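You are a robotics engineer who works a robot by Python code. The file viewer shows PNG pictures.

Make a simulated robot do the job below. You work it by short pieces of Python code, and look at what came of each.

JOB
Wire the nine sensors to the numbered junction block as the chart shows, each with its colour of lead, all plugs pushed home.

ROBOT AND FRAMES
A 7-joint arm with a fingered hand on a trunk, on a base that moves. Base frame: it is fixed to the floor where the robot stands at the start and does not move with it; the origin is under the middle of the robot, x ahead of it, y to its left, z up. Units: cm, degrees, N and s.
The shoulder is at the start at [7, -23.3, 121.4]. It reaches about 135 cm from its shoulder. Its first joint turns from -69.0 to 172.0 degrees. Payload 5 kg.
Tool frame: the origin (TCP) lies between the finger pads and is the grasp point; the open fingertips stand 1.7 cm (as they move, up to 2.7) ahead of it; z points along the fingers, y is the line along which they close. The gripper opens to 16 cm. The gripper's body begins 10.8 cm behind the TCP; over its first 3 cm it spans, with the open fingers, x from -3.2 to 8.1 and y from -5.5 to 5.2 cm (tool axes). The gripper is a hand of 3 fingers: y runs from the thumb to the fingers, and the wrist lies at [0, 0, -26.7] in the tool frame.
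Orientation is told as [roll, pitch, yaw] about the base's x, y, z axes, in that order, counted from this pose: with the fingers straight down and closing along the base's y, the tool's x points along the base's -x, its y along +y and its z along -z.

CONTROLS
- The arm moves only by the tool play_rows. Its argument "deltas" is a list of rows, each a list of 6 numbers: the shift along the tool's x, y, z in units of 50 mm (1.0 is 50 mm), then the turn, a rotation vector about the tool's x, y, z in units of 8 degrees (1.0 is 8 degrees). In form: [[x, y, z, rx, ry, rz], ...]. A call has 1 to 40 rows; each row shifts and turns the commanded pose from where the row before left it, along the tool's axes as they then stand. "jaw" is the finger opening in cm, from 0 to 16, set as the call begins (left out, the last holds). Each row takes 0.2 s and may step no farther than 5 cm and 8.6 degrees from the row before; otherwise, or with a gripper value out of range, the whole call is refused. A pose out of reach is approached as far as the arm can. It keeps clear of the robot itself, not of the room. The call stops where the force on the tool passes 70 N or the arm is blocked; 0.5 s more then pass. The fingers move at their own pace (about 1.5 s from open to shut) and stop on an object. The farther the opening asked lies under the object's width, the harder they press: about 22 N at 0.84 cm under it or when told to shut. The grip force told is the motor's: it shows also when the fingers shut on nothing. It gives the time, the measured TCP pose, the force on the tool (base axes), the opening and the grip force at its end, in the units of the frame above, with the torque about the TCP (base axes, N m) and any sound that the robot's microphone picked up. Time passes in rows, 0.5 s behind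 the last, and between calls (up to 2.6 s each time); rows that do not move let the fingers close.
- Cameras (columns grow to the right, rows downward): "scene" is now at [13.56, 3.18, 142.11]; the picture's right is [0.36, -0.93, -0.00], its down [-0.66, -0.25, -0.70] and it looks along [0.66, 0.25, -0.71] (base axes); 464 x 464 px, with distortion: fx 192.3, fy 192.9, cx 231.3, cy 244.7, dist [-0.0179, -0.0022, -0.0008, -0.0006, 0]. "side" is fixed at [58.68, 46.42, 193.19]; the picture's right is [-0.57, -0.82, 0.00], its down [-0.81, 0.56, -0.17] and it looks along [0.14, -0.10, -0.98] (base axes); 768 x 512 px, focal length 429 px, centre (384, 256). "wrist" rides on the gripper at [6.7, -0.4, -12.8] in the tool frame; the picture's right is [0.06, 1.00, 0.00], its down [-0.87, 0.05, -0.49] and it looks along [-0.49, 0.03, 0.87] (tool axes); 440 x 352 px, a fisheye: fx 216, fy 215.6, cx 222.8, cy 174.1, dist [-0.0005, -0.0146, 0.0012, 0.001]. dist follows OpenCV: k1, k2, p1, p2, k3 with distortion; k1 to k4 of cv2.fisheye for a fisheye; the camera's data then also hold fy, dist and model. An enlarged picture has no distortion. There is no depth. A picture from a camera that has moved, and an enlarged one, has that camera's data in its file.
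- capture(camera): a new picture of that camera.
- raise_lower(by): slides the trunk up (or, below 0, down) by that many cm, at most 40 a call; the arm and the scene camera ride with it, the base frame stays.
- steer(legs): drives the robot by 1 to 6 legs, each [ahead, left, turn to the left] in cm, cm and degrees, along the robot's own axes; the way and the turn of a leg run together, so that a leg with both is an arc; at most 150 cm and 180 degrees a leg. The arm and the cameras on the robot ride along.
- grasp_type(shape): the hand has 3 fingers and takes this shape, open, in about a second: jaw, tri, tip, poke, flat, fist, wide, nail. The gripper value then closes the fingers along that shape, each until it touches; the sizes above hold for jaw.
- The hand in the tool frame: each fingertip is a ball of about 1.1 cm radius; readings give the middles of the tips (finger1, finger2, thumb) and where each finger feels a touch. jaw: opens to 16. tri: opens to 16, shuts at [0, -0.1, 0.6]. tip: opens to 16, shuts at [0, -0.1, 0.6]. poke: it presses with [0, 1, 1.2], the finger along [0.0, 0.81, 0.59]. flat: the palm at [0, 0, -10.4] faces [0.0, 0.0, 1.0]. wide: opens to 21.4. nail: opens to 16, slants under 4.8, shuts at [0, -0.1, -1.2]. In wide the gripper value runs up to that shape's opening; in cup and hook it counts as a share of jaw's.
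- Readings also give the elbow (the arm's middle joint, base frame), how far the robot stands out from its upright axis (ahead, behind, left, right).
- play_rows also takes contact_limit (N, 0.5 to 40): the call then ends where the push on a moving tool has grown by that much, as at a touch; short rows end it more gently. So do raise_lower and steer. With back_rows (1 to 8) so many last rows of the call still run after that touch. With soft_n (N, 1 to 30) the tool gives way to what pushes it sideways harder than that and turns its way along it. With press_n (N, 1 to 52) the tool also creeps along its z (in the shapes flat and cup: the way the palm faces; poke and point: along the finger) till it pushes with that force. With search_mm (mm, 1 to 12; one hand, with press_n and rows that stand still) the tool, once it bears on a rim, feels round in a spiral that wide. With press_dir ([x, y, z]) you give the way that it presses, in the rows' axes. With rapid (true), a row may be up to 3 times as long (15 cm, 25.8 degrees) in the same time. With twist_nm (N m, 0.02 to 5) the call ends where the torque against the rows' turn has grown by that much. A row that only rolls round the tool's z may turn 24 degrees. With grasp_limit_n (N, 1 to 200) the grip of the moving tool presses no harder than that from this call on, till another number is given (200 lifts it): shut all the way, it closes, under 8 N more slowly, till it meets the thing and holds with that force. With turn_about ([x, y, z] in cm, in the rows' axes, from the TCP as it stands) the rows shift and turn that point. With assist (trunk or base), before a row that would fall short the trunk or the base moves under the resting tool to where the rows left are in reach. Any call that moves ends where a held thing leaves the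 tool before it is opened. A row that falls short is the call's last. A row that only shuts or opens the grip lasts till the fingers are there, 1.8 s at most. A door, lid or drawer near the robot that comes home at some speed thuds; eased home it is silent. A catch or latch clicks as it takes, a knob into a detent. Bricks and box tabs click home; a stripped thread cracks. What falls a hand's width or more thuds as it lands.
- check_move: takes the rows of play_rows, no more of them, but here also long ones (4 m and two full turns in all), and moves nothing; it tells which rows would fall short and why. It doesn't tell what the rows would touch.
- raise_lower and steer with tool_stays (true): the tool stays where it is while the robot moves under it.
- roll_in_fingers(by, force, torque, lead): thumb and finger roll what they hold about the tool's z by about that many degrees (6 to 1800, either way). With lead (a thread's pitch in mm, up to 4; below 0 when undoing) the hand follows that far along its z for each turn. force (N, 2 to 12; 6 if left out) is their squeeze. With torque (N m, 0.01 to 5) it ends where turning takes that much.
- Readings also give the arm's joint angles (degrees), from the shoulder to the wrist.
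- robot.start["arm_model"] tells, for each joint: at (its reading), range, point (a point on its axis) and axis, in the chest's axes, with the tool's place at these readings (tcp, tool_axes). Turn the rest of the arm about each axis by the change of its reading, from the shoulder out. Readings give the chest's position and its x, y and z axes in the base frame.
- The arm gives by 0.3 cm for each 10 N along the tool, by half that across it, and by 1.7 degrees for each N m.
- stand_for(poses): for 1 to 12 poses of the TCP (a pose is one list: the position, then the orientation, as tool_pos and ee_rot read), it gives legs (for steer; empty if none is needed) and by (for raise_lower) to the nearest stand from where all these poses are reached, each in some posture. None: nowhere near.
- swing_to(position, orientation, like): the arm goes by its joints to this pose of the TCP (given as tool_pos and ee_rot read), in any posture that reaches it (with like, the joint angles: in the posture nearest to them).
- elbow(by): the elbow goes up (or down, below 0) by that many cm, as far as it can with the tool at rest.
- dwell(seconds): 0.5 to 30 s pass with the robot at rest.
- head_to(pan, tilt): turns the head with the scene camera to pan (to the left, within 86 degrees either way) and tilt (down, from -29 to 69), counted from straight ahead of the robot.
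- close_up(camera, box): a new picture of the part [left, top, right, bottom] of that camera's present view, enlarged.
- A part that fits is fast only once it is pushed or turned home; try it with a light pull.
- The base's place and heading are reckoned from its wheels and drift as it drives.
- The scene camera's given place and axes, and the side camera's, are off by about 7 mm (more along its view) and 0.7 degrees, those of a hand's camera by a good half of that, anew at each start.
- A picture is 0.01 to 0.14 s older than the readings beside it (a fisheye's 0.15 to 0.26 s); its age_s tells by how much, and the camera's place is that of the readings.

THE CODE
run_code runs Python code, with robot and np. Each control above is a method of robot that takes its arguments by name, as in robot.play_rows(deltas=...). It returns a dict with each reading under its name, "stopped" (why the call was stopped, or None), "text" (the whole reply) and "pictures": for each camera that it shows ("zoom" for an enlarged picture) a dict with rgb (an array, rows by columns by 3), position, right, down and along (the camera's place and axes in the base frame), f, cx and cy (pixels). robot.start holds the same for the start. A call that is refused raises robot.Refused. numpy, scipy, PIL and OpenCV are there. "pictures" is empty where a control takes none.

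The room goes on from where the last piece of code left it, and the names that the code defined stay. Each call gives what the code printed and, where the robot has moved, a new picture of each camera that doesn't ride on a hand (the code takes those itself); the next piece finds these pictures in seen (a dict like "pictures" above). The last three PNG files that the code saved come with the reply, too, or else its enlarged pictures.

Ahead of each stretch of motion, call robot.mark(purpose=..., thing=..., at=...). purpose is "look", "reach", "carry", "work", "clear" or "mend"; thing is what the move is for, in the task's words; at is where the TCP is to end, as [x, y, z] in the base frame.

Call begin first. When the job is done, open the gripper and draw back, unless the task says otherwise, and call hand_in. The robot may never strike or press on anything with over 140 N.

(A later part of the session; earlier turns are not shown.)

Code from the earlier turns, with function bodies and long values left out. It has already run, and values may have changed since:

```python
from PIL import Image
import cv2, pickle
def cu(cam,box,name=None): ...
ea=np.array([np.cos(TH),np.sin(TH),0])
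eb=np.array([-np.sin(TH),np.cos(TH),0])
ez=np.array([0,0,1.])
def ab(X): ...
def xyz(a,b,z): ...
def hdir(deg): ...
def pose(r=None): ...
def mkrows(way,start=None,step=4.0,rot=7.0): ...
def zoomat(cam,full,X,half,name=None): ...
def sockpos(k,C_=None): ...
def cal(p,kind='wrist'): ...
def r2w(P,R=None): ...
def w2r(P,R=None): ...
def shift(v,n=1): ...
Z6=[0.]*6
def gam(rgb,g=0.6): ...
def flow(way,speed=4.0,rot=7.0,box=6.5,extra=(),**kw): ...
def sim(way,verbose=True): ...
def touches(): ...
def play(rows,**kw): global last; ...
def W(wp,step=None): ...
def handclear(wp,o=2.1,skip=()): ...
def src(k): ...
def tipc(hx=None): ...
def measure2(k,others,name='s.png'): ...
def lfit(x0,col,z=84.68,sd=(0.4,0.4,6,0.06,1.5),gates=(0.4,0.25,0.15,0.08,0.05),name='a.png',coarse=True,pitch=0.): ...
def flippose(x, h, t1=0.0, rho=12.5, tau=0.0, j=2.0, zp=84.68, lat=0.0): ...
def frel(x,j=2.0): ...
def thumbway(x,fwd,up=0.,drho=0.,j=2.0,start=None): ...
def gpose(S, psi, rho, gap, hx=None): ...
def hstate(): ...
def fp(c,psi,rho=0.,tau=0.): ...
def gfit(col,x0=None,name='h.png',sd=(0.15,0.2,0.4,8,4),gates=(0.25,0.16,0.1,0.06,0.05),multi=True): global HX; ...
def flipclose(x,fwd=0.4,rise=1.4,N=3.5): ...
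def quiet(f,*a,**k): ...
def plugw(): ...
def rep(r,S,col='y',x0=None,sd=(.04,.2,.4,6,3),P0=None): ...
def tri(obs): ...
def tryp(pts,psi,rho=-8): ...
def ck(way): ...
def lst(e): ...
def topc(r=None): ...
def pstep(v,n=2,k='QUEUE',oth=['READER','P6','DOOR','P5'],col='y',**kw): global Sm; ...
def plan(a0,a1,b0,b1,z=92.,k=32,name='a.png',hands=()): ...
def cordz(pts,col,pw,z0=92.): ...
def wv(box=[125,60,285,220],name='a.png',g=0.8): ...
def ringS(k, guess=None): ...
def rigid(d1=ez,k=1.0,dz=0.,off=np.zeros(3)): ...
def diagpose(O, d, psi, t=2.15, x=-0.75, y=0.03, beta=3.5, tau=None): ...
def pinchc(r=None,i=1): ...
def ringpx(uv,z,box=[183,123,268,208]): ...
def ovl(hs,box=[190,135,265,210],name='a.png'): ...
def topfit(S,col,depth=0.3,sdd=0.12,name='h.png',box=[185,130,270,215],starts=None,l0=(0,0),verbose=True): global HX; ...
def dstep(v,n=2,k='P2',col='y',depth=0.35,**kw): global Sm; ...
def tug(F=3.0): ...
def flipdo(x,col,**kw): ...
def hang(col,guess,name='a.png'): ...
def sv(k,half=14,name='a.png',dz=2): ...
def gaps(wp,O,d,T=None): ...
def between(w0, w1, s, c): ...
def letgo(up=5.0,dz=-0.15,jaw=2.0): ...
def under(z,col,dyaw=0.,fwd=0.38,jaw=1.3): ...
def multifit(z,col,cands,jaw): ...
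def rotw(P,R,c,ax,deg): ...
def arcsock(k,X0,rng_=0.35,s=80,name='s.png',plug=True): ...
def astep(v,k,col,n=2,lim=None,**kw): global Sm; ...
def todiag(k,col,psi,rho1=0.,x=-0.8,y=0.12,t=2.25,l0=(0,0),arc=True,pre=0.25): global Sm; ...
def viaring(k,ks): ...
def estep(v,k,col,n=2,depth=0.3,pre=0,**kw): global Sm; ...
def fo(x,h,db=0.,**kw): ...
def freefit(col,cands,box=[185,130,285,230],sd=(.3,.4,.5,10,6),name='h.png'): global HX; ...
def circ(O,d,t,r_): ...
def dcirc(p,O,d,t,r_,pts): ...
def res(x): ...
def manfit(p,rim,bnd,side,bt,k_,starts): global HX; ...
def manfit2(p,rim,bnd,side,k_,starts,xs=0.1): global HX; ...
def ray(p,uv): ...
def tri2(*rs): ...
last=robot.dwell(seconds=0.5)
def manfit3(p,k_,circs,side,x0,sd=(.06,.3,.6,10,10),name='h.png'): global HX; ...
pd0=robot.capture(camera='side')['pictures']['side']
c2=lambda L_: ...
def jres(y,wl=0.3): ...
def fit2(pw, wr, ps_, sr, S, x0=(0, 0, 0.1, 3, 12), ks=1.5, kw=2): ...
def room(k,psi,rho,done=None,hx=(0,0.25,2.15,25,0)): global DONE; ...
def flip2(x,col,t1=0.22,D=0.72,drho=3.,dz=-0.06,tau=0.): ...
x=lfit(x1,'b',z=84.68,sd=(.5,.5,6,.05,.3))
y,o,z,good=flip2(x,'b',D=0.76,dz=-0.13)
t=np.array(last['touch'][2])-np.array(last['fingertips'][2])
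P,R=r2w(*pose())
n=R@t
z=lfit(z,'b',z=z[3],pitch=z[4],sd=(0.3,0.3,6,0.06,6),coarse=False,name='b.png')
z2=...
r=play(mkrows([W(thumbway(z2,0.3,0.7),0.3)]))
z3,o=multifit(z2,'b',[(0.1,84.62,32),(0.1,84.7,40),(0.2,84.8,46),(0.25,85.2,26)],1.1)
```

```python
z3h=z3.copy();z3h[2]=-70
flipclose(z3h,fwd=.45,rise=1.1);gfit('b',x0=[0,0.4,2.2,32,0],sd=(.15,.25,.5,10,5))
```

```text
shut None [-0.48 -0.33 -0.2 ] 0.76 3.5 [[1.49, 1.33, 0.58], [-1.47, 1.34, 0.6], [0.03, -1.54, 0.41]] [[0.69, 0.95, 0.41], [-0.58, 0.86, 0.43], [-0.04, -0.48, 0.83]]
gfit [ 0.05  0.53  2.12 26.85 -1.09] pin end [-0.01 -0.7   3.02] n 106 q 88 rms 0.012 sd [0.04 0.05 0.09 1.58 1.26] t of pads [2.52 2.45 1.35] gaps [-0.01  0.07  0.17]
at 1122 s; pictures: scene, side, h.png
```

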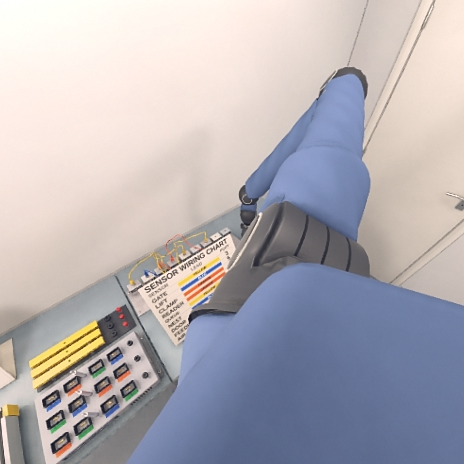

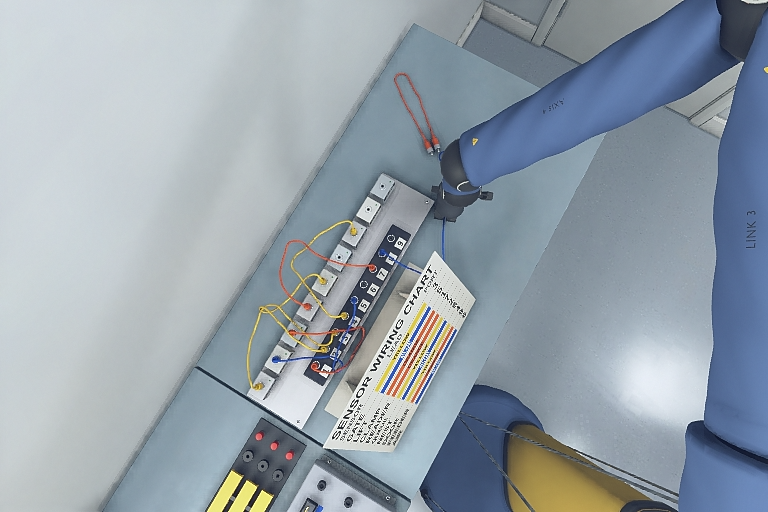

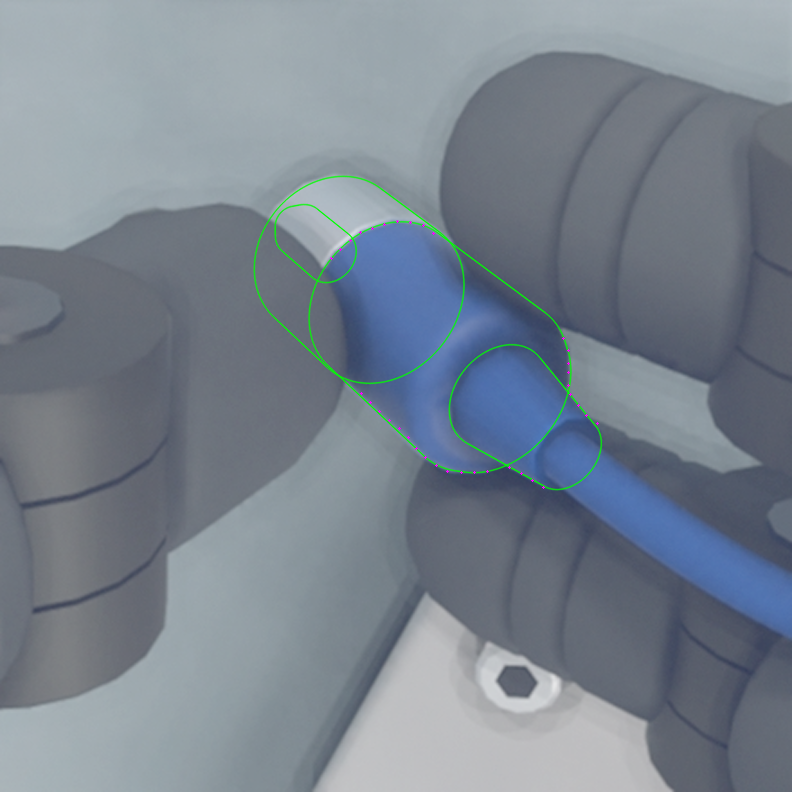

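```python
S=sockpos('NEST');OTH=['FEEDER','P6','P9','AIR']
P,R=r2w(*pose())
for psi,rho in ((-165,-24),(-178,-24),(-190,-22)):
    way=[(P+3.5*ez+0.3*ea,R),fp((79,-13,99),-78,2),fp((83,-5,109),-95,-8),fp((86,1,112),-112,-14),fp((92,3.5,111),-150,-20),fp((99,6,107),psi,-22),fp((97.5,6.3,101),psi,rho),gpose(S-1.8*eb+0.8*ea,psi,rho,3.0),gpose(S,psi,rho,1.6)]
    ws=gpose(S,psi,rho,-0.9);print(psi,rho,np.round(sim(way+[ws],psi==-178),1),handclear(ws,0.7),'|',handclear(ws,1.45))
plan(76,110,-14,24,95,22,'a.png')
```

```text
-165 -24 [24.2  4.9 12.   0. ] sens 0.3 block 4.8 wall 15.8 table 7.4 plug 0.1 P7 | sens 0.1 block 4.6 wall 15.7 table 7.2 plug -0.1 P7
    [ 76. -19.  92.] [ 22. 105. -75. 113. -40. -18.  16.] m 31 chart 8.6 wall 30.5
    [ 79. -13. 100.] [ 27. 109. -69. 113. -48.  -1.  24.] m 31 chart 8.8 wall 26.4
    [ 83.  -5. 110.] [ 33. 111. -60. 116. -55.  11.  45.] m 28 chart 8.6 wall 23.5
    [ 86.   1. 113.] [ 37. 110. -58. 118. -53.  11.  65.] m 26 chart 11.9 wall 21.5
    [ 92.   3. 111.] [ 41. 106. -61. 120. -49.  -4. 104.] m 24 chart 13.7 wall 18.2
    [ 99.   6. 107.] [ 41.  94. -57. 115. -59. -20. 134.] m 25 chart 15.5 wall 12.2
    [ 97.   6. 101.] [ 37.  93. -62. 116. -49. -25. 132.] m 28 chart 14.0 wall 13.2
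    [91.  6. 96.] [ 33.  95. -67. 119. -38. -29. 131.] m 25 chart 6.8 wall 16.9
    [91.  8. 95.] [ 32.  93. -68. 120. -38. -31. 131.] m 24 chart 5.5 wall 20.5
    [91.  8. 92.] [ 31.  92. -69. 118. -36. -32. 130.] m 26 chart 4.5 wall 20.5
-178 -24 [24.1  4.5 12.2  0. ] sens 0.3 block 4.7 wall 16.1 table 7.4 plug 0.6 P7 | sens 0.1 block 4.5 wall 16.0 table 7.2 plug 0.6 P7
-190 -22 [17.1  5.5 12.1  0. ] sens 0.3 block 4.9 wall 15.7 table 7.5 plug 2.1 P7 | sens 0.2 block 4.7 wall 15.5 table 7.3 plug 2.0 P7
at 1122 s; pictures: a.png
```

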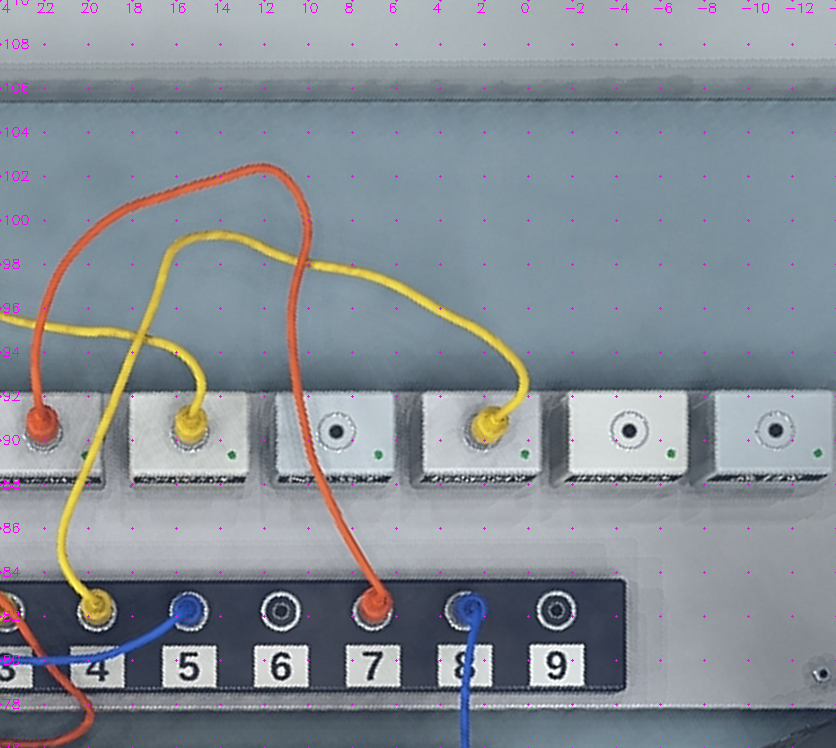

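```python
psi,rho=-180,-24
way=[(P+3.5*ez+0.3*ea,R),fp((79,-13,99),-78,2),fp((83,-5,109),-95,-8),fp((86,1,112),-112,-14),fp((92,3.5,111),-150,-20),fp((99,6,107),psi,-22),fp((97.5,6.3,101),psi,rho),gpose(S-1.8*eb+0.8*ea,psi,rho,2.2)]
robot.mark(purpose='carry',thing="blue plug to sensor NEST",at=[float(v) for v in w2r(*gpose(S,psi,rho,0))[0]])
r=flow([W(w) for w in way],speed=2.5,rot=7,box=3)
gfit('b',sd=(.1,.25,.5,10,5));Sm=measure2('NEST',OTH);print(hstate())
p=robot.capture(camera='wrist')['pictures']['wrist'];Image.fromarray(gam(p['rgb'],0.7)).resize((880,704),Image.LANCZOS).save('b.png')
plan(70,110,-14,24,93,22,'a.png')
```

```text
rows 33
t 1129.1 stopped: None
  tool_pos [80.26, 43.61, 95.69] | ee_rot [24.0, 1.5, -64.8] | ft_force [-0.3, 0.0, -0.2] | torque [0.0, -0.01, 0.02] | opening 0.66 | grip_force 3.3 | fingertips [[1.47, 1.17, 0.58], [-1.45, 1.16, 0.59], [-0.04, -1.38, 0.46]] | joint angles [30.8, 94.7, -66.5, 119.5, -37.3, -29.8, 132.1] | elbow [63.14, 0.67, 152.76]
  * touch [[0.69, 0.83, 0.54], [-0.57, 0.84, 0.47], [0.0, -0.42, 0.65]]
  * joints allow a turn about the tool's z of [40.0, -300.0]
   pinch ab [91.47  6.07 95.15] psi 63.9 tilt 12.3 roll 18.4 elbow ab [ 58. -25. 153.] chart 6.3 wall 20.0
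gfit [ 0.06  0.49  2.13 18.78 -1.72] pin end [-0.03 -0.39  3.18] n 83 q 76 rms 0.008 sd [0.04 0.04 0.09 1.28 1.15] t of pads [2.41 2.31 1.65] gaps [-0.07  0.03  0.06]
   NEST off [-0.07  0.12] q 0.50
   FEEDER off [-0.09  0.13] q 0.52
   P6 off [-0.06  0.13] q 0.79
   P9 off [-0.06  0.38] q 0.01
   AIR off [-0.12  0.16] q 0.54
socket shift [-0.09  0.13  0.02] rot [0.1  0.09 0.01] sd [0.01 0.01 0.03] px 0.3 ['NEST', 'FEEDER', 'P6', 'AIR']
pin end - socket [ 1.13 -1.57  2.29]
pin tip [92.28  6.85 92.33] psi 179.7 rho -24.0 tau -1.5 lean [-5.22  0.19]
at 1129 s; pictures: scene, side, s.png, b.png, a.png
```

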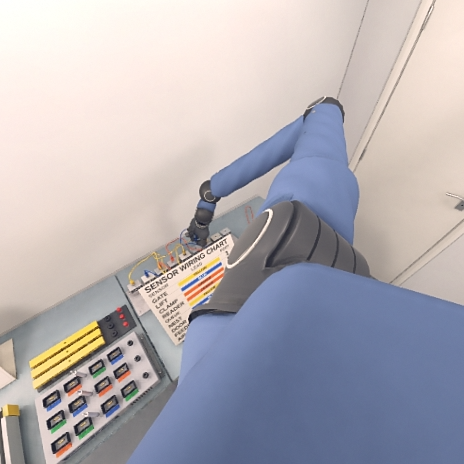

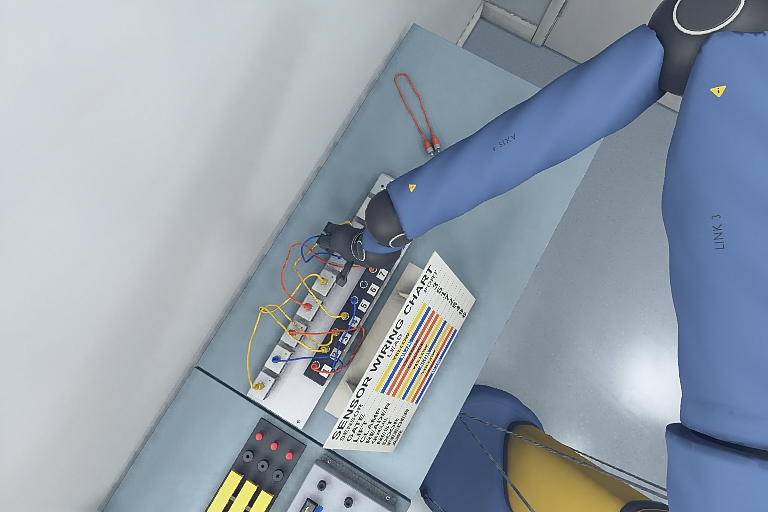

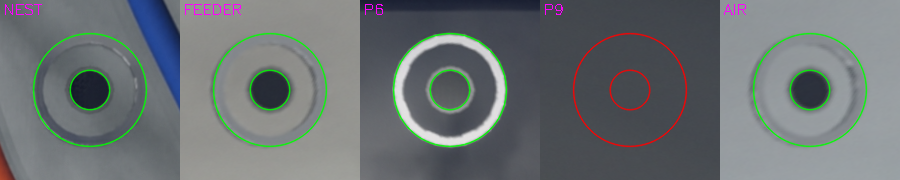

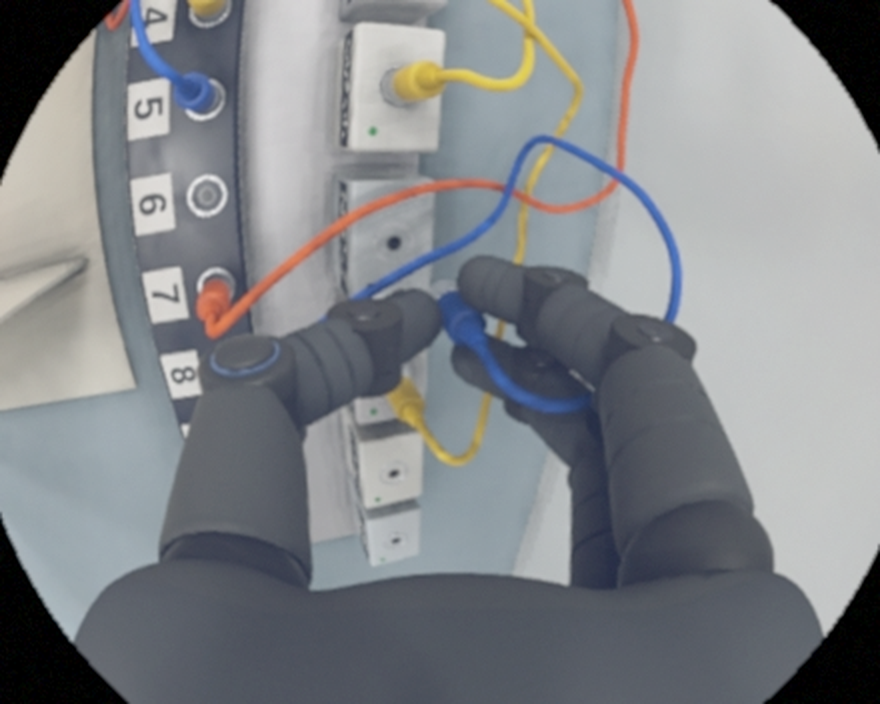

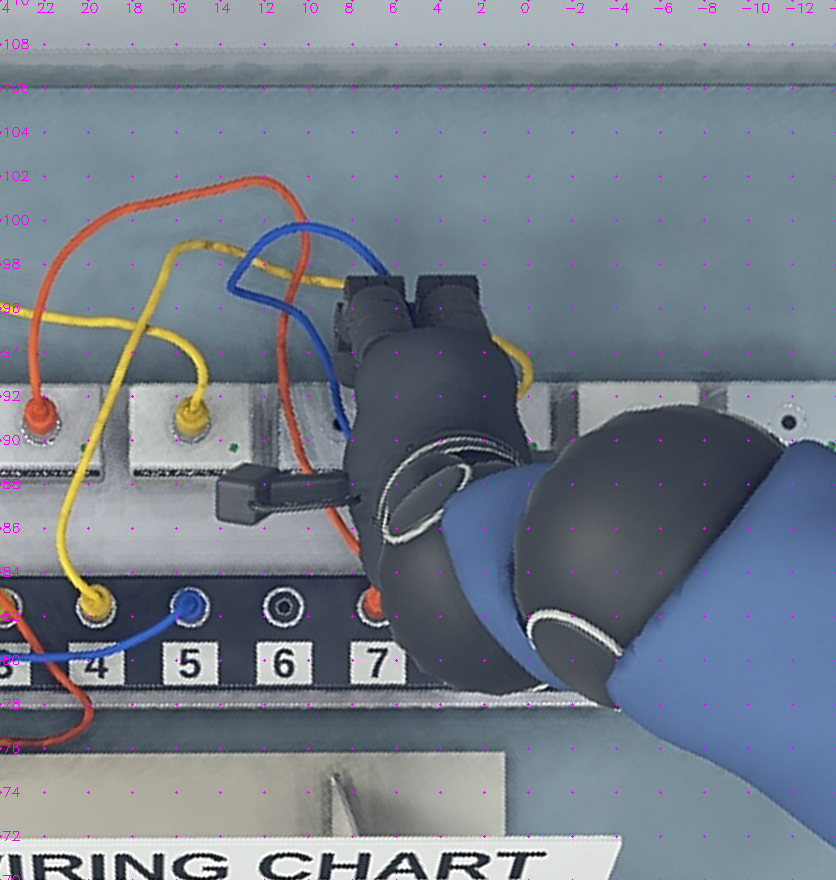

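```python
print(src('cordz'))
pw_=cal(cu('wrist',[140,50,300,210]));Image.fromarray(gam(pw_['rgb'],0.7)).resize((880,880),Image.LANCZOS).save('b.png')
pds=cal(zoomat('side',pd0,xyz(92,9,93),28),'side');Image.fromarray(cv2.resize(gam(pds['rgb'],0.7),None,fx=1.5,fy=1.5,interpolation=cv2.INTER_CUBIC)).save('a.png')
pc0=robot.capture(camera='scene')['pictures']['scene'];pcs=cal(zoomat('scene',pc0,xyz(92,9,93),12),'scene');Image.fromarray(gam(pcs['rgb'],0.7)).resize((928,928),Image.LANCZOS).save('c.png')
```

```text
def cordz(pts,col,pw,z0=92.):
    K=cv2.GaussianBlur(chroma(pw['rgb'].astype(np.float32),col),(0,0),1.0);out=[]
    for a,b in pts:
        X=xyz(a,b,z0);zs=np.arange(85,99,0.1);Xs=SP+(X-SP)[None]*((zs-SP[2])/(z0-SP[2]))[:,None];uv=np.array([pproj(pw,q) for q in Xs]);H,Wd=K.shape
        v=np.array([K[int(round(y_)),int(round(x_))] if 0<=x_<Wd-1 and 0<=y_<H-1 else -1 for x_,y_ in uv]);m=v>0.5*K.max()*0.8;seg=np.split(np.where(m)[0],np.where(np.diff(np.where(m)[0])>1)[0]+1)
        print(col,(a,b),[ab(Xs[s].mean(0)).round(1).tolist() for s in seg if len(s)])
at 1129 s; pictures: b.png, a.png, c.png
```

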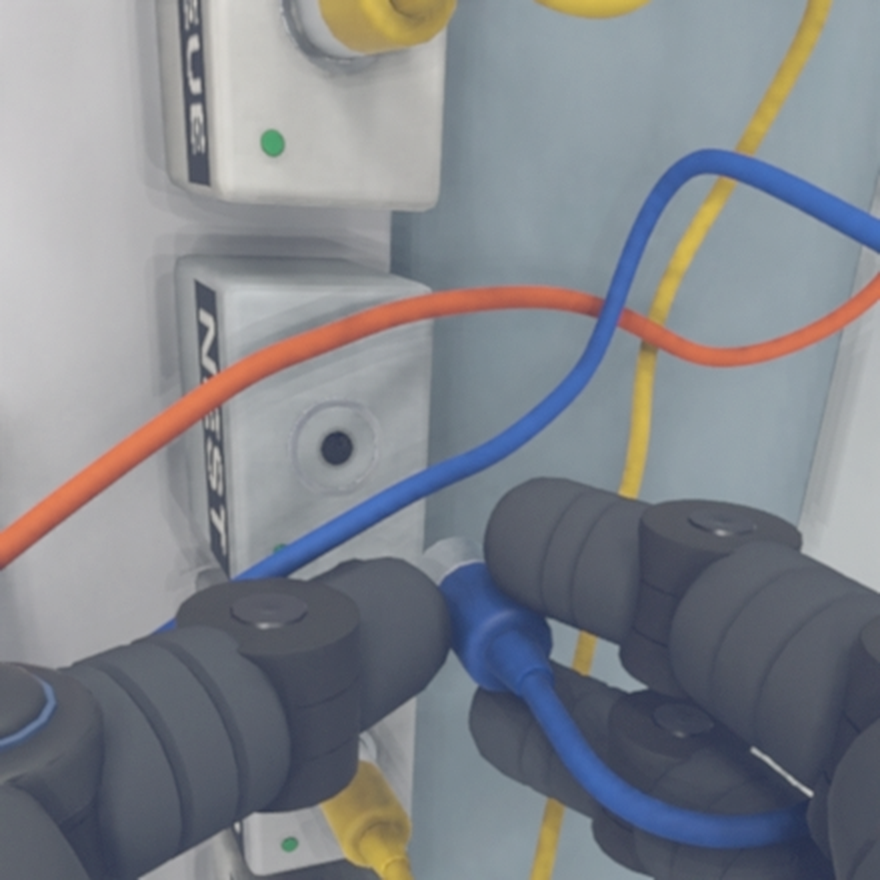

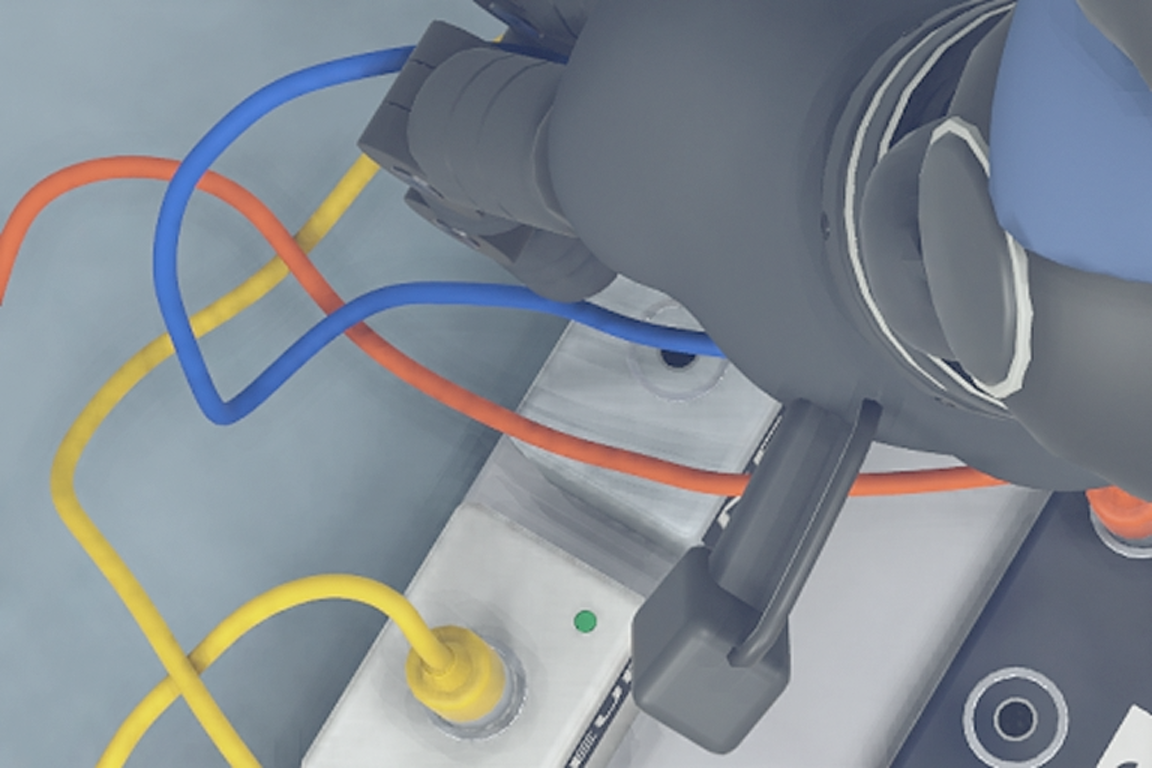

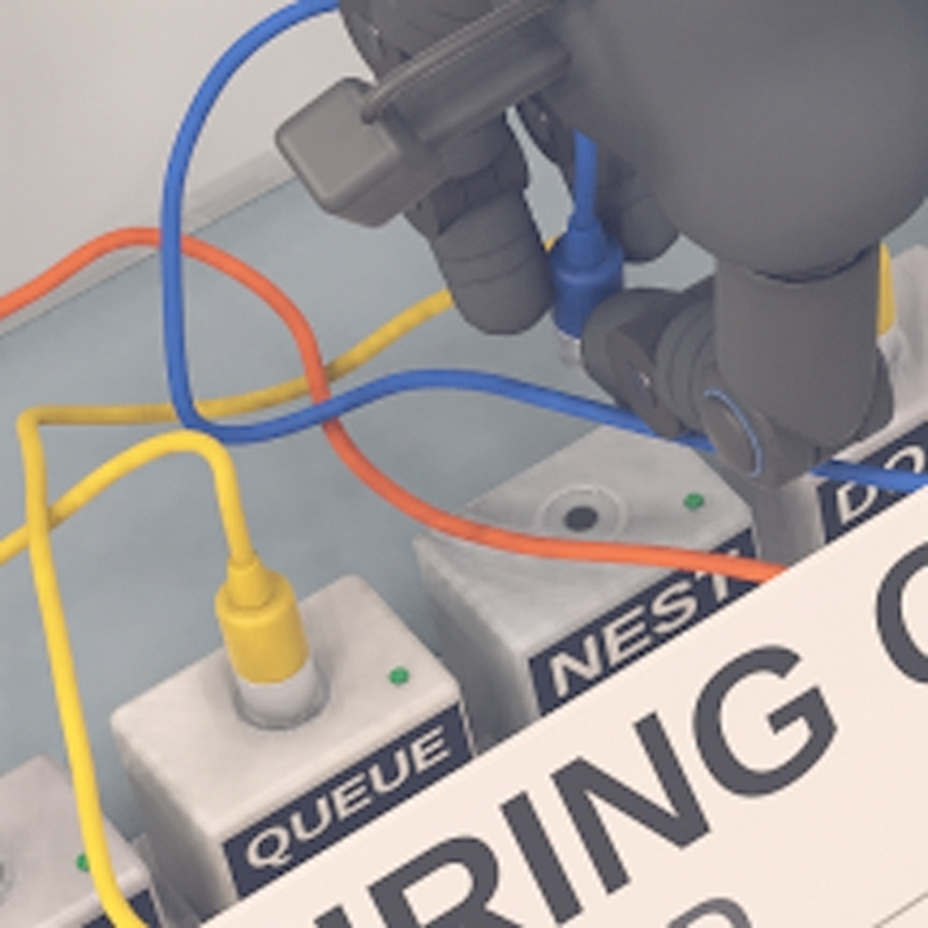

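```python
def cordtri(pa,A,ka,pb,B,kb):
    B=np.array(B,float);Bd=np.vstack([np.linspace(B[i],B[i+1],20) for i in range(len(B)-1)]);out=[]
    for uv in A:
        r1=ray(pa,(np.array(uv)+.5)/ka-.5);best=min((tri2(r1,ray(pb,(q+.5)/kb-.5)) for q in Bd),key=lambda t:t[1][0]);out.append(ab(best[0]).round(1).tolist()+[best[1][0]])
    return out
Bw=[(240,585),(330,532),(420,485),(500,448),(560,400),(605,325),(635,240),(680,175)]
print('blue side/wrist',cordtri(pds,[(715,347),(675,340),(600,318),(530,297),(420,293),(350,313)],1.5,pw_,Bw,2))
print('blue scene/wrist',cordtri(pcs,[(700,440),(630,420),(560,402),(480,382),(400,382)],2,pw_,Bw,2))
Bo=[(0,555),(100,482),(200,405),(300,350),(420,307),(530,297),(610,310)]
print('orange',cordtri(pds,[(950,480),(860,485),(730,485),(620,460),(500,418),(400,360)],1.5,pw_,Bo,2))
P,R=r2w(*pose());print([ab(P+R@np.array(t)) for t in last['fingertips']])
```

```text
blue side/wrist [[90.0, 8.3, 94.0, 0.01], [90.7, 8.5, 93.9, 0.0], [92.1, 8.8, 93.1, 0.01], [93.5, 9.0, 92.4, 0.01], [95.5, 9.8, 91.1, 0.02], [96.5, 10.7, 90.4, 0.01]]
blue scene/wrist [[88.4, 7.2, 93.7, 0.14], [89.1, 8.2, 94.6, 0.0], [90.8, 8.7, 94.1, 0.01], [93.3, 9.2, 92.9, 0.01], [94.9, 10.2, 92.3, 0.02]]
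orange [[85.4, 8.2, 93.2, 0.0], [86.8, 9.0, 93.0, 0.0], [88.8, 10.1, 92.3, 0.01], [91.0, 10.6, 90.7, 0.01], [93.4, 10.9, 89.5, 0.0], [96.0, 10.8, 87.4, 0.0]]
[array([92.64,  8.27, 95.67]), array([92.65,  5.35, 95.58]), array([90.27,  6.77, 94.71])]
at 1129 s; pictures: none, as the robot has not moved
```

```python
rho=-19.5
pw=lambda da,db,g:gpose(Sm+da*ea+db*eb,psi,rho,g)
way=[pw(1.4,-1.0,3.8),pw(0.9,1.7,3.9),pw(-0.5,1.7,2.4),pw(-0.5,1.55,0.8),pw(0,0.1,0.75)]
print(np.round(sim(way,False),1),[handclear(w,0.7) for w in way[2:]])
r=flow([W(w) for w in way],speed=0.9,rot=3,box=1.5)
gfit('b',sd=(.1,.25,.5,10,5));Sm=measure2('NEST',OTH);print(hstate())
wv([150,80,290,220],'b.png',0.7)
pcs=cal(zoomat('scene',pc0,xyz(92,9,93),12),'scene');Image.fromarray(gam(pcs['rgb'],0.7)).resize((928,928),Image.LANCZOS).save('c.png')
```

```text
[24.   6.2 18.5  0. ] ['sens 3.8 block 7.5 wall 16.4 table 10.8 plug 2.6 QUEUE', 'sens 2.2 block 6.1 wall 16.4 table 9.2 plug 2.6 QUEUE', 'sens 2.1 block 6.4 wall 15.9 table 9.2 plug 2.6 P7']
rows 13
t 1132.5 stopped: None
  tool_pos [78.72, 44.68, 94.31] | ee_rot [19.6, 1.6, -65.1] | ft_force [0.0, 0.2, 0.0] | torque [0.01, 0.02, 0.03] | opening 0.53 | grip_force 3.3 | fingertips [[1.47, 1.17, 0.58], [-1.48, 1.1, 0.56], [-0.04, -1.38, 0.46]] | joint angles [30.9, 91.9, -64.3, 118.3, -44.1, -27.5, 135.4] | elbow [63.92, 1.83, 150.36]
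  * touch [[0.65, 0.76, 0.53], [-0.62, 0.77, 0.52], [0.05, -0.28, 0.7]]
  * joints allow a turn about the tool's z of [30.0, -300.0]
   pinch ab [90.48  7.69 93.76] psi 64.3 tilt 10.1 roll 14.4 elbow ab [ 59. -24. 150.] chart 6.5 wall 20.1
gfit [ 0.04  0.5   2.18 13.66 -0.91] pin end [-0.   -0.16  3.31] n 79 q 72 rms 0.008 sd [0.04 0.03 0.09 1.02 1.2 ] t of pads [2.38 2.34 1.88] gaps [-0.05  0.02  0.1 ]
   NEST off [0.04 0.2 ] q 0.24
   FEEDER off [0.04 0.18] q 0.54
   P6 off [0.02 0.17] q 0.79
   P9 off [-0.55 -0.44] q 0.01
   AIR off [0.04 0.19] q 0.53
socket shift [-0.05  0.1   0.01] rot [-0.1   0.01  0.13] sd [0.01 0.01 0.04] px 0.9 ['NEST', 'FEEDER', 'P6', 'AIR']
pin end - socket [0.17 0.11 0.82]
pin tip [91.35  8.49 90.84] psi 179.5 rho -19.6 tau -1.6 lean [-5.92 -0.69]
at 1132 s; pictures: scene, side, s.png, b.png, c.png
```

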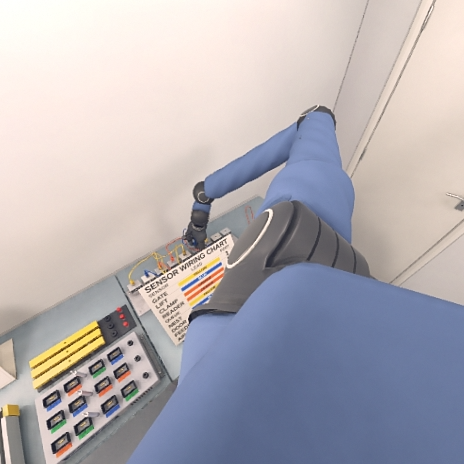

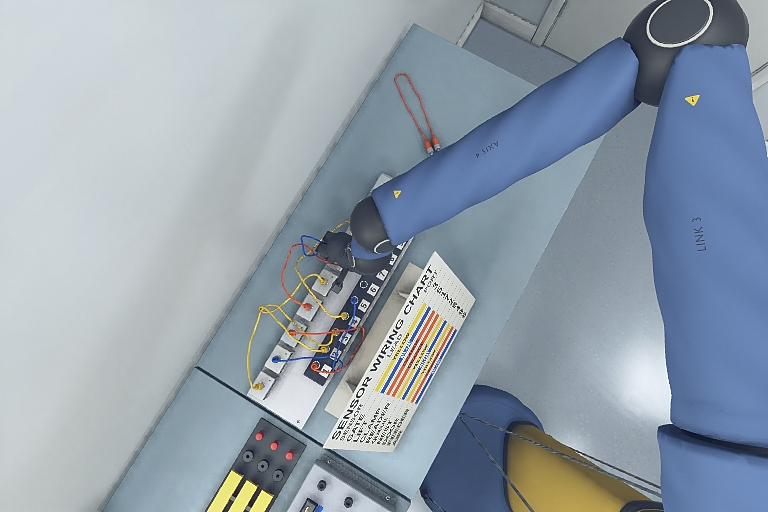

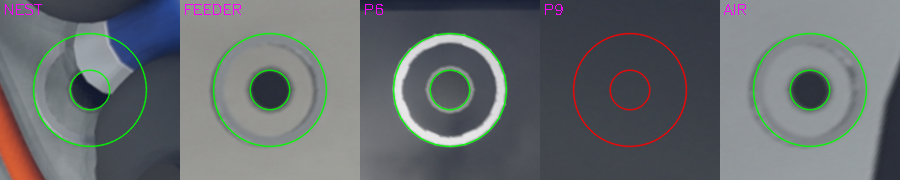

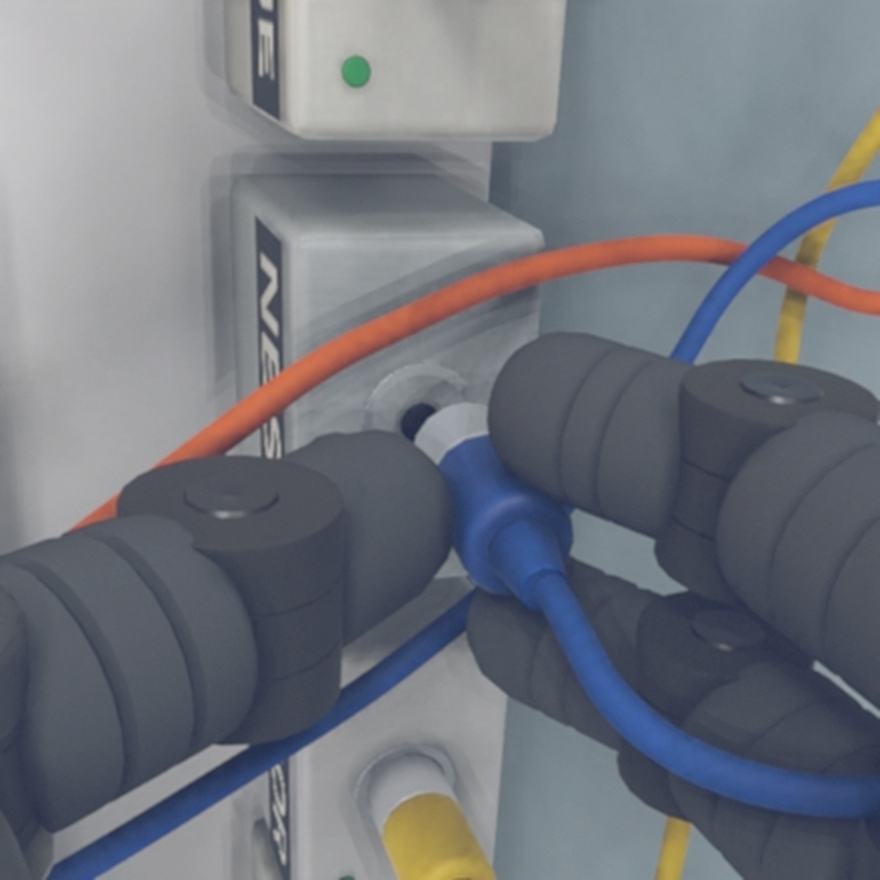

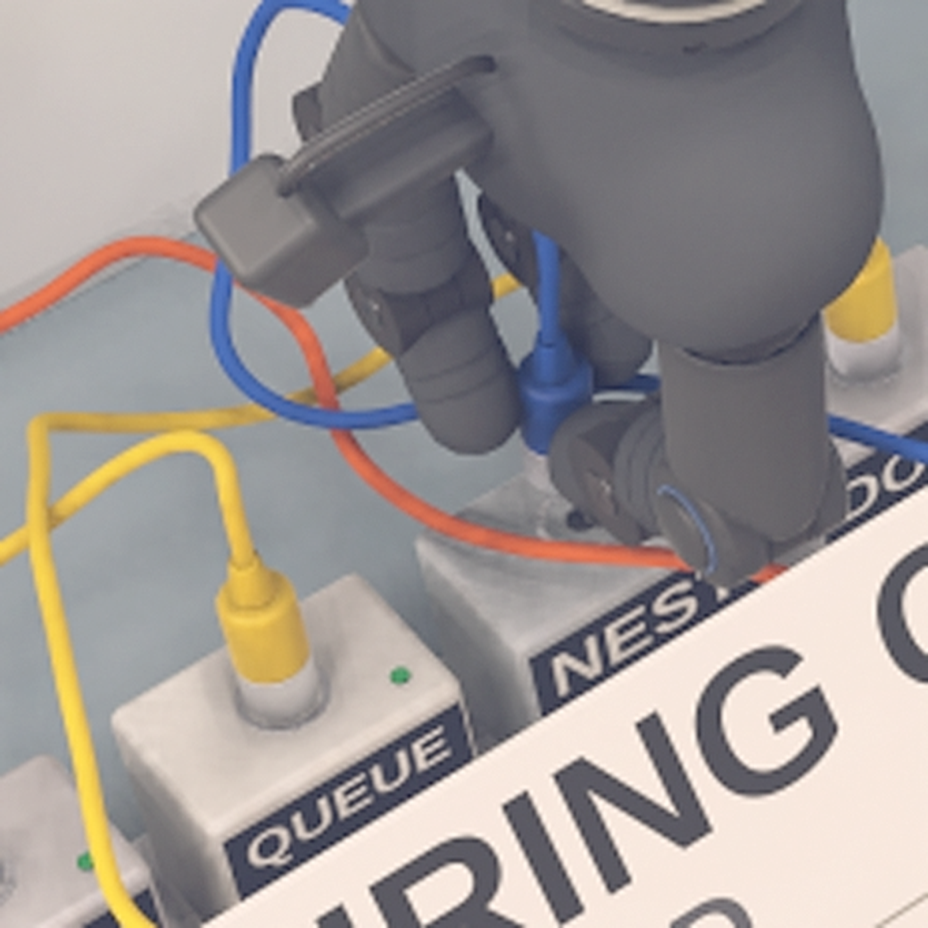

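```python
rho=-13
robot.mark(purpose='work',thing="blue plug into sensor NEST",at=[float(v) for v in w2r(*gpose(Sm,psi,rho,-0.3))[0]])
r=play(mkrows([W(gpose(Sm,psi,rho,0.35),0.25),W(gpose(Sm,psi,rho,0.1),0.15),W(gpose(Sm,psi,rho,-0.35),0.15)],rot=2.5)+[Z6]*2,grasp_limit_n=4.2)
Sm=measure2('NEST',OTH);rep(r,Sm,'b');print(r['opening'],r['fingertips'],r.get('touch'));gfit('b',sd=(.04,.2,.4,6,3),multi=False);print(hstate())
```

```text
NEST off [-0.43  0.52] q 0.17
   FEEDER off [-0.24  0.07] q 0.58
   P6 off [-0.26  0.05] q 0.77
   P9 off [0.6  0.23] q 0.04
   AIR off [-0.24  0.12] q 0.48
socket shift [-0.25 -0.04 -0.04] rot [0.1  0.07 0.2 ] sd [0.02 0.02 0.05] px 0.4 ['FEEDER', 'P6', 'AIR']
pin end - socket [-0.   -0.03 -0.25]
heard None None F [-0.73 -0.33  3.46] z 93.28 hx [ 0.04  0.54  2.07 14.13 -1.17] pin [ 0.02 -0.05 -0.13] lean [0.8 0.4] tips y [1.12, 1.1, -1.28] g 4.0 th [-0.04, -0.31, 0.55]
0.53 [[1.47, 1.12, 0.51], [-1.48, 1.1, 0.56], [0.05, -1.28, 0.43]] [[0.67, 0.83, 0.44], [-0.72, 0.75, 0.51], [-0.04, -0.31, 0.55]]
gfit [ 0.03  0.54  2.08 14.47 -1.1 ] pin end [-0.02 -0.13  3.2 ] n 74 q 67 rms 0.009 sd [0.03 0.02 0.07 1.08 1.13] t of pads [2.34 2.23 1.79] gaps [-0.08 -0.01  0.05]
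pin tip [90.98  8.2  89.84] psi 179.9 rho -13.3 tau -0.8 lean [1.17 0.3 ]
at 1135 s; pictures: scene, side, s.png, h.png
```

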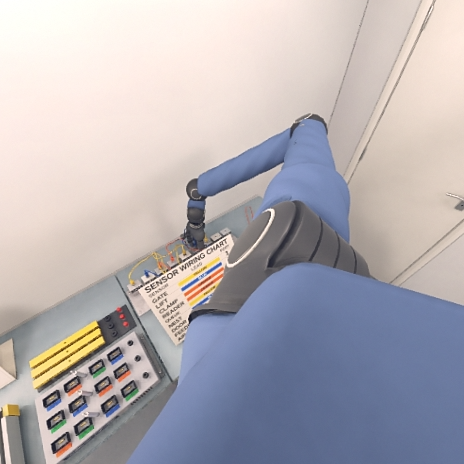

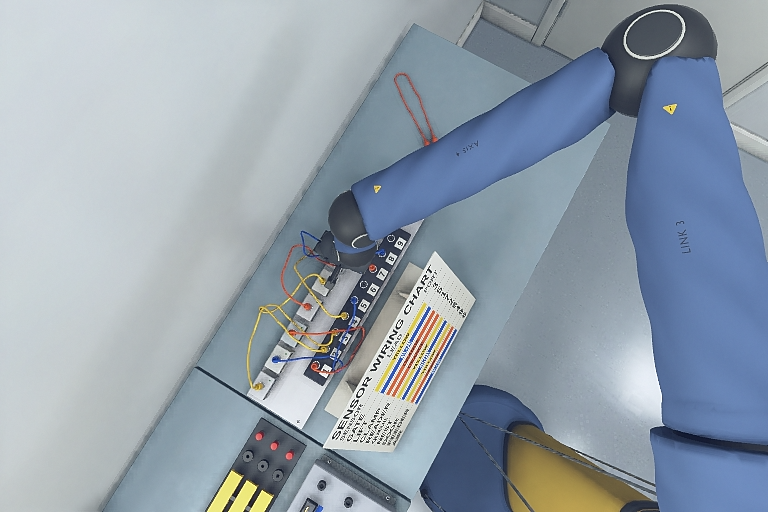

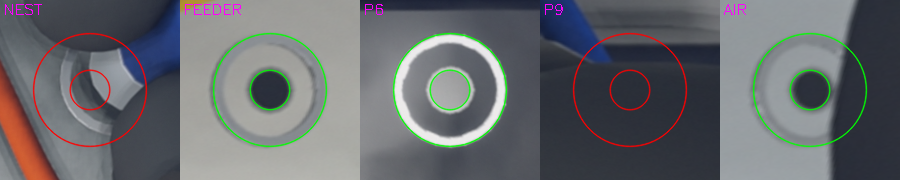

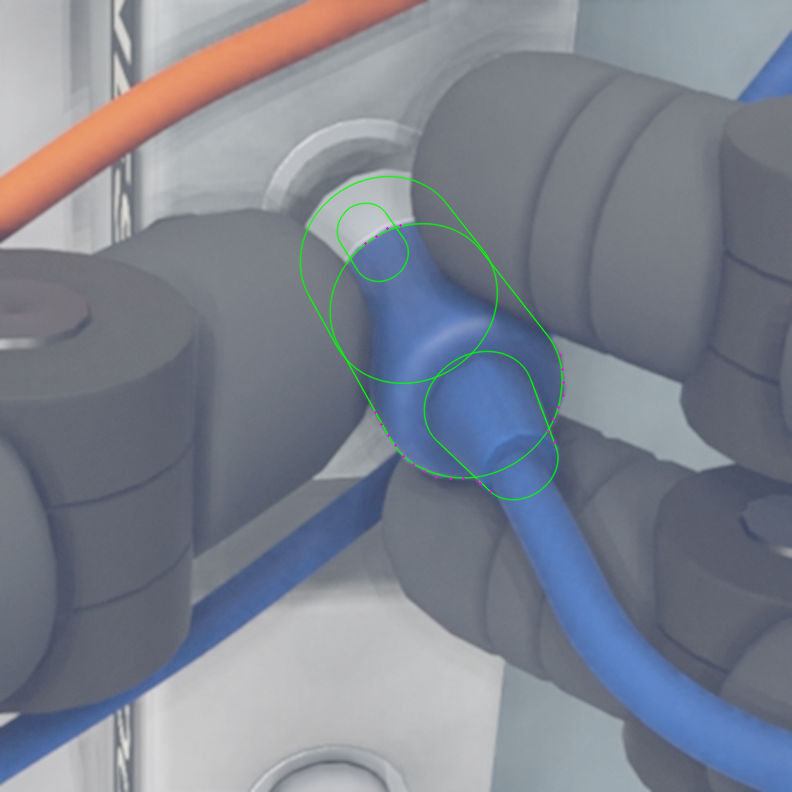

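```python
r=play(shift(-0.38*ez-0.09*ea,3)+[Z6]*2,grasp_limit_n=5.8)
Sm=quiet(measure2,'NEST',OTH);rep(r,Sm,'b');print(r['opening'],r['fingertips'],r.get('touch'));gfit('b',sd=(.04,.2,.4,6,3),multi=False);print(hstate())
```

```text
heard None None F [-1.31 -0.45  6.17] z 93.01 hx [ 0.02  0.6   1.89 12.68  0.08] pin [ 0.02 -0.03 -0.24] lean [-0.6 -0.9] tips y [1.12, 1.1, -1.17] g 5.7 th [-0.02, -0.19, 0.56]
0.53 [[1.47, 1.12, 0.51], [-1.48, 1.1, 0.56], [0.02, -1.17, 0.25]] [[0.63, 0.86, 0.51], [-0.71, 0.81, 0.52], [-0.02, -0.19, 0.56]]
gfit [ 0.01  0.61  1.9  12.96  0.29] pin end [0.03 0.04 3.04] n 75 q 70 rms 0.007 sd [0.03 0.02 0.07 0.96 1.25] t of pads [2.1  2.06 1.84] gaps [-0.08 -0.04  0.05]
pin tip [91.22  8.27 89.77] psi 179.9 rho -13.3 tau -0.8 lean [-0.33 -1.09]
at 1136 s; pictures: scene, side, s.png, h.png
```

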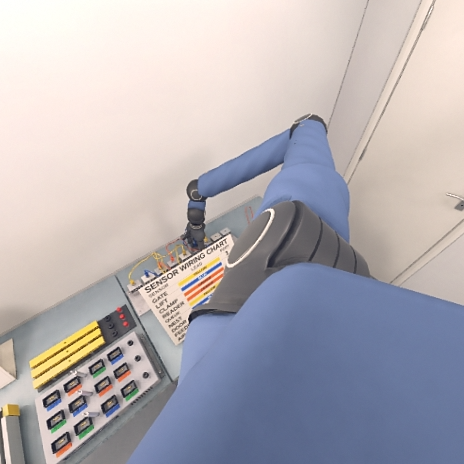

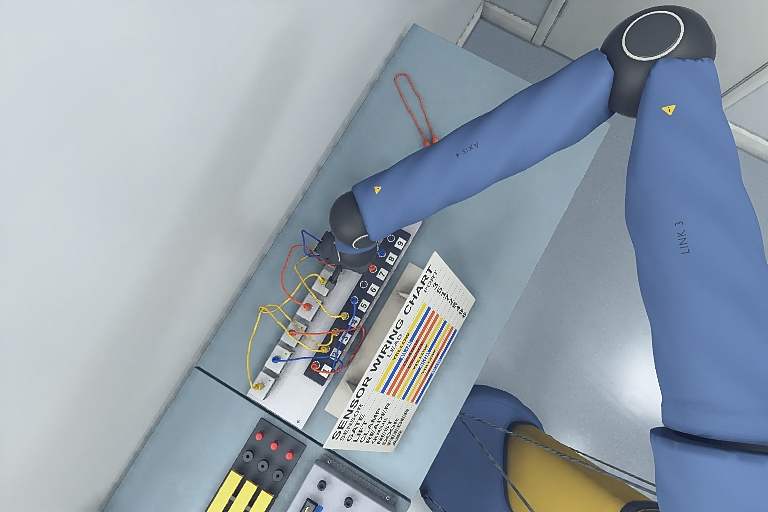

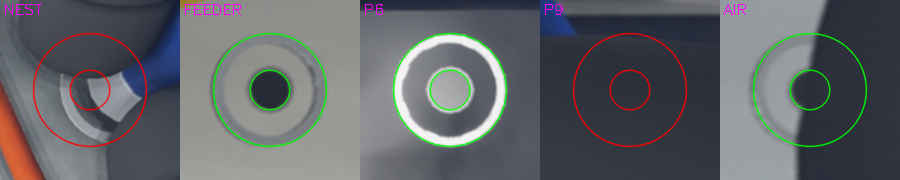

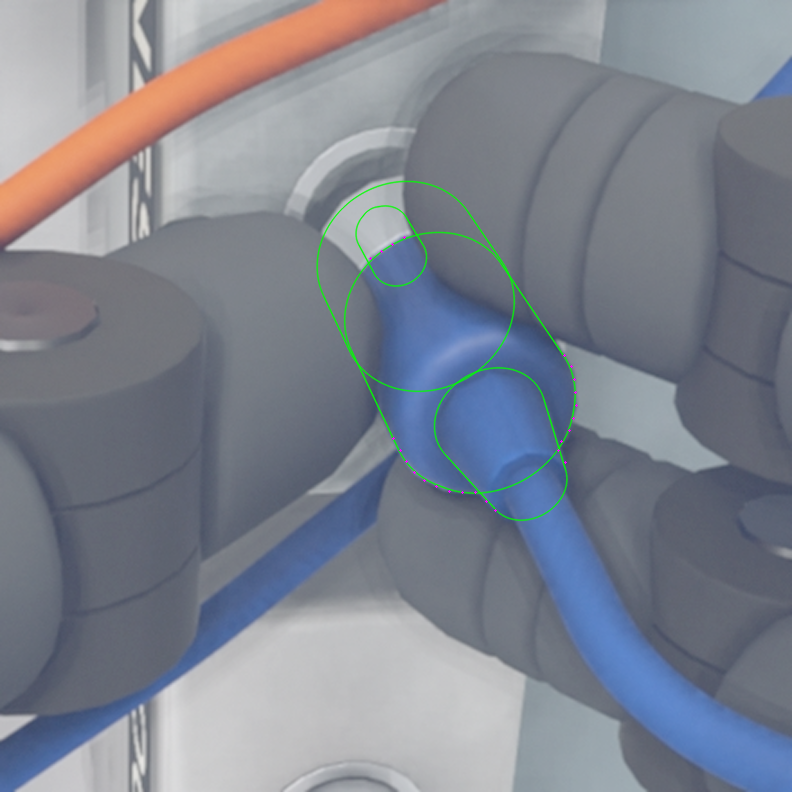

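```python
r=play(shift(-0.17*ez-0.1*ea-0.02*eb,2)+[Z6]*2)
Sm=quiet(measure2,'NEST',OTH);rep(r,Sm,'b');print(r['opening'],r['fingertips'],r.get('touch'))
P,R=r2w(*pose());dep=-(ab(P+R@tipc()-Sm)[2]-0.3);print('depth',dep)
if dep>0.24 and r['mean force'][2]>4:
    r=play(shift(-0.1*ez,1)+[Z6]*2,jaw=1.45,grasp_limit_n=6);print(r['opening'],r['fingertips'],r.get('touch'),r.get('mean force'),r.get('heard'))
    Sm=measure2('NEST',OTH);x_=topfit(Sm,'b',depth=0.3,sdd=0.15,starts=[(a,b) for a in (-6,0,8,16) for b in (-7,0,7)]);O,d=plugw();print(gaps(r2w(*pose()),O,d))
```

```text
heard None None F [-0.87 -0.4   5.44] z 92.76 hx [ 0.    0.65  1.73 11.62 -0.41] pin [-0.01 -0.01 -0.32] lean [-1.7 -0.3] tips y [1.01, 1.01, -1.17] g 6.0 th [-0.04, -0.22, 0.57]
0.49 [[1.53, 1.01, 0.6], [-1.59, 1.01, 0.49], [0.02, -1.17, 0.25]] [[0.76, 0.83, 0.51], [-0.7, 0.68, 0.51], [-0.04, -0.22, 0.57]]
depth 0.319216773894712
1.66 [[1.45, 1.82, 0.68], [-1.45, 1.98, 0.56], [0.02, -2.02, 0.49]] None [-0.21, 0.17, 0.81] None
   NEST off [ 0.08 -0.6 ] q 0.16
   FEEDER off [-0.06 -0.01] q 0.58
   P6 off [-0.05  0.04] q 0.77
   P9 off [-0.12 -0.2 ] q 0.04
   AIR off [0.51 0.34] q 0.11
socket shift [-0.18  0.1  -0.05] rot [0.02 0.03 0.11] sd [0.02 0.02 0.05] px 0.1 ['FEEDER', 'P6']
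pin end - socket [ 0.04 -0.13 -0.54]
topfit lean [ 1.4 -5.5] depth 0.42 pin off [0.01 0.01] q 154 hx [-0.06  0.74  1.64 14.67  4.67]
(array([0.22, 0.18, 0.92]), array([1.71, 2.1 , 1.04]))
at 1138 s; pictures: scene, side, s.png, h.png
```

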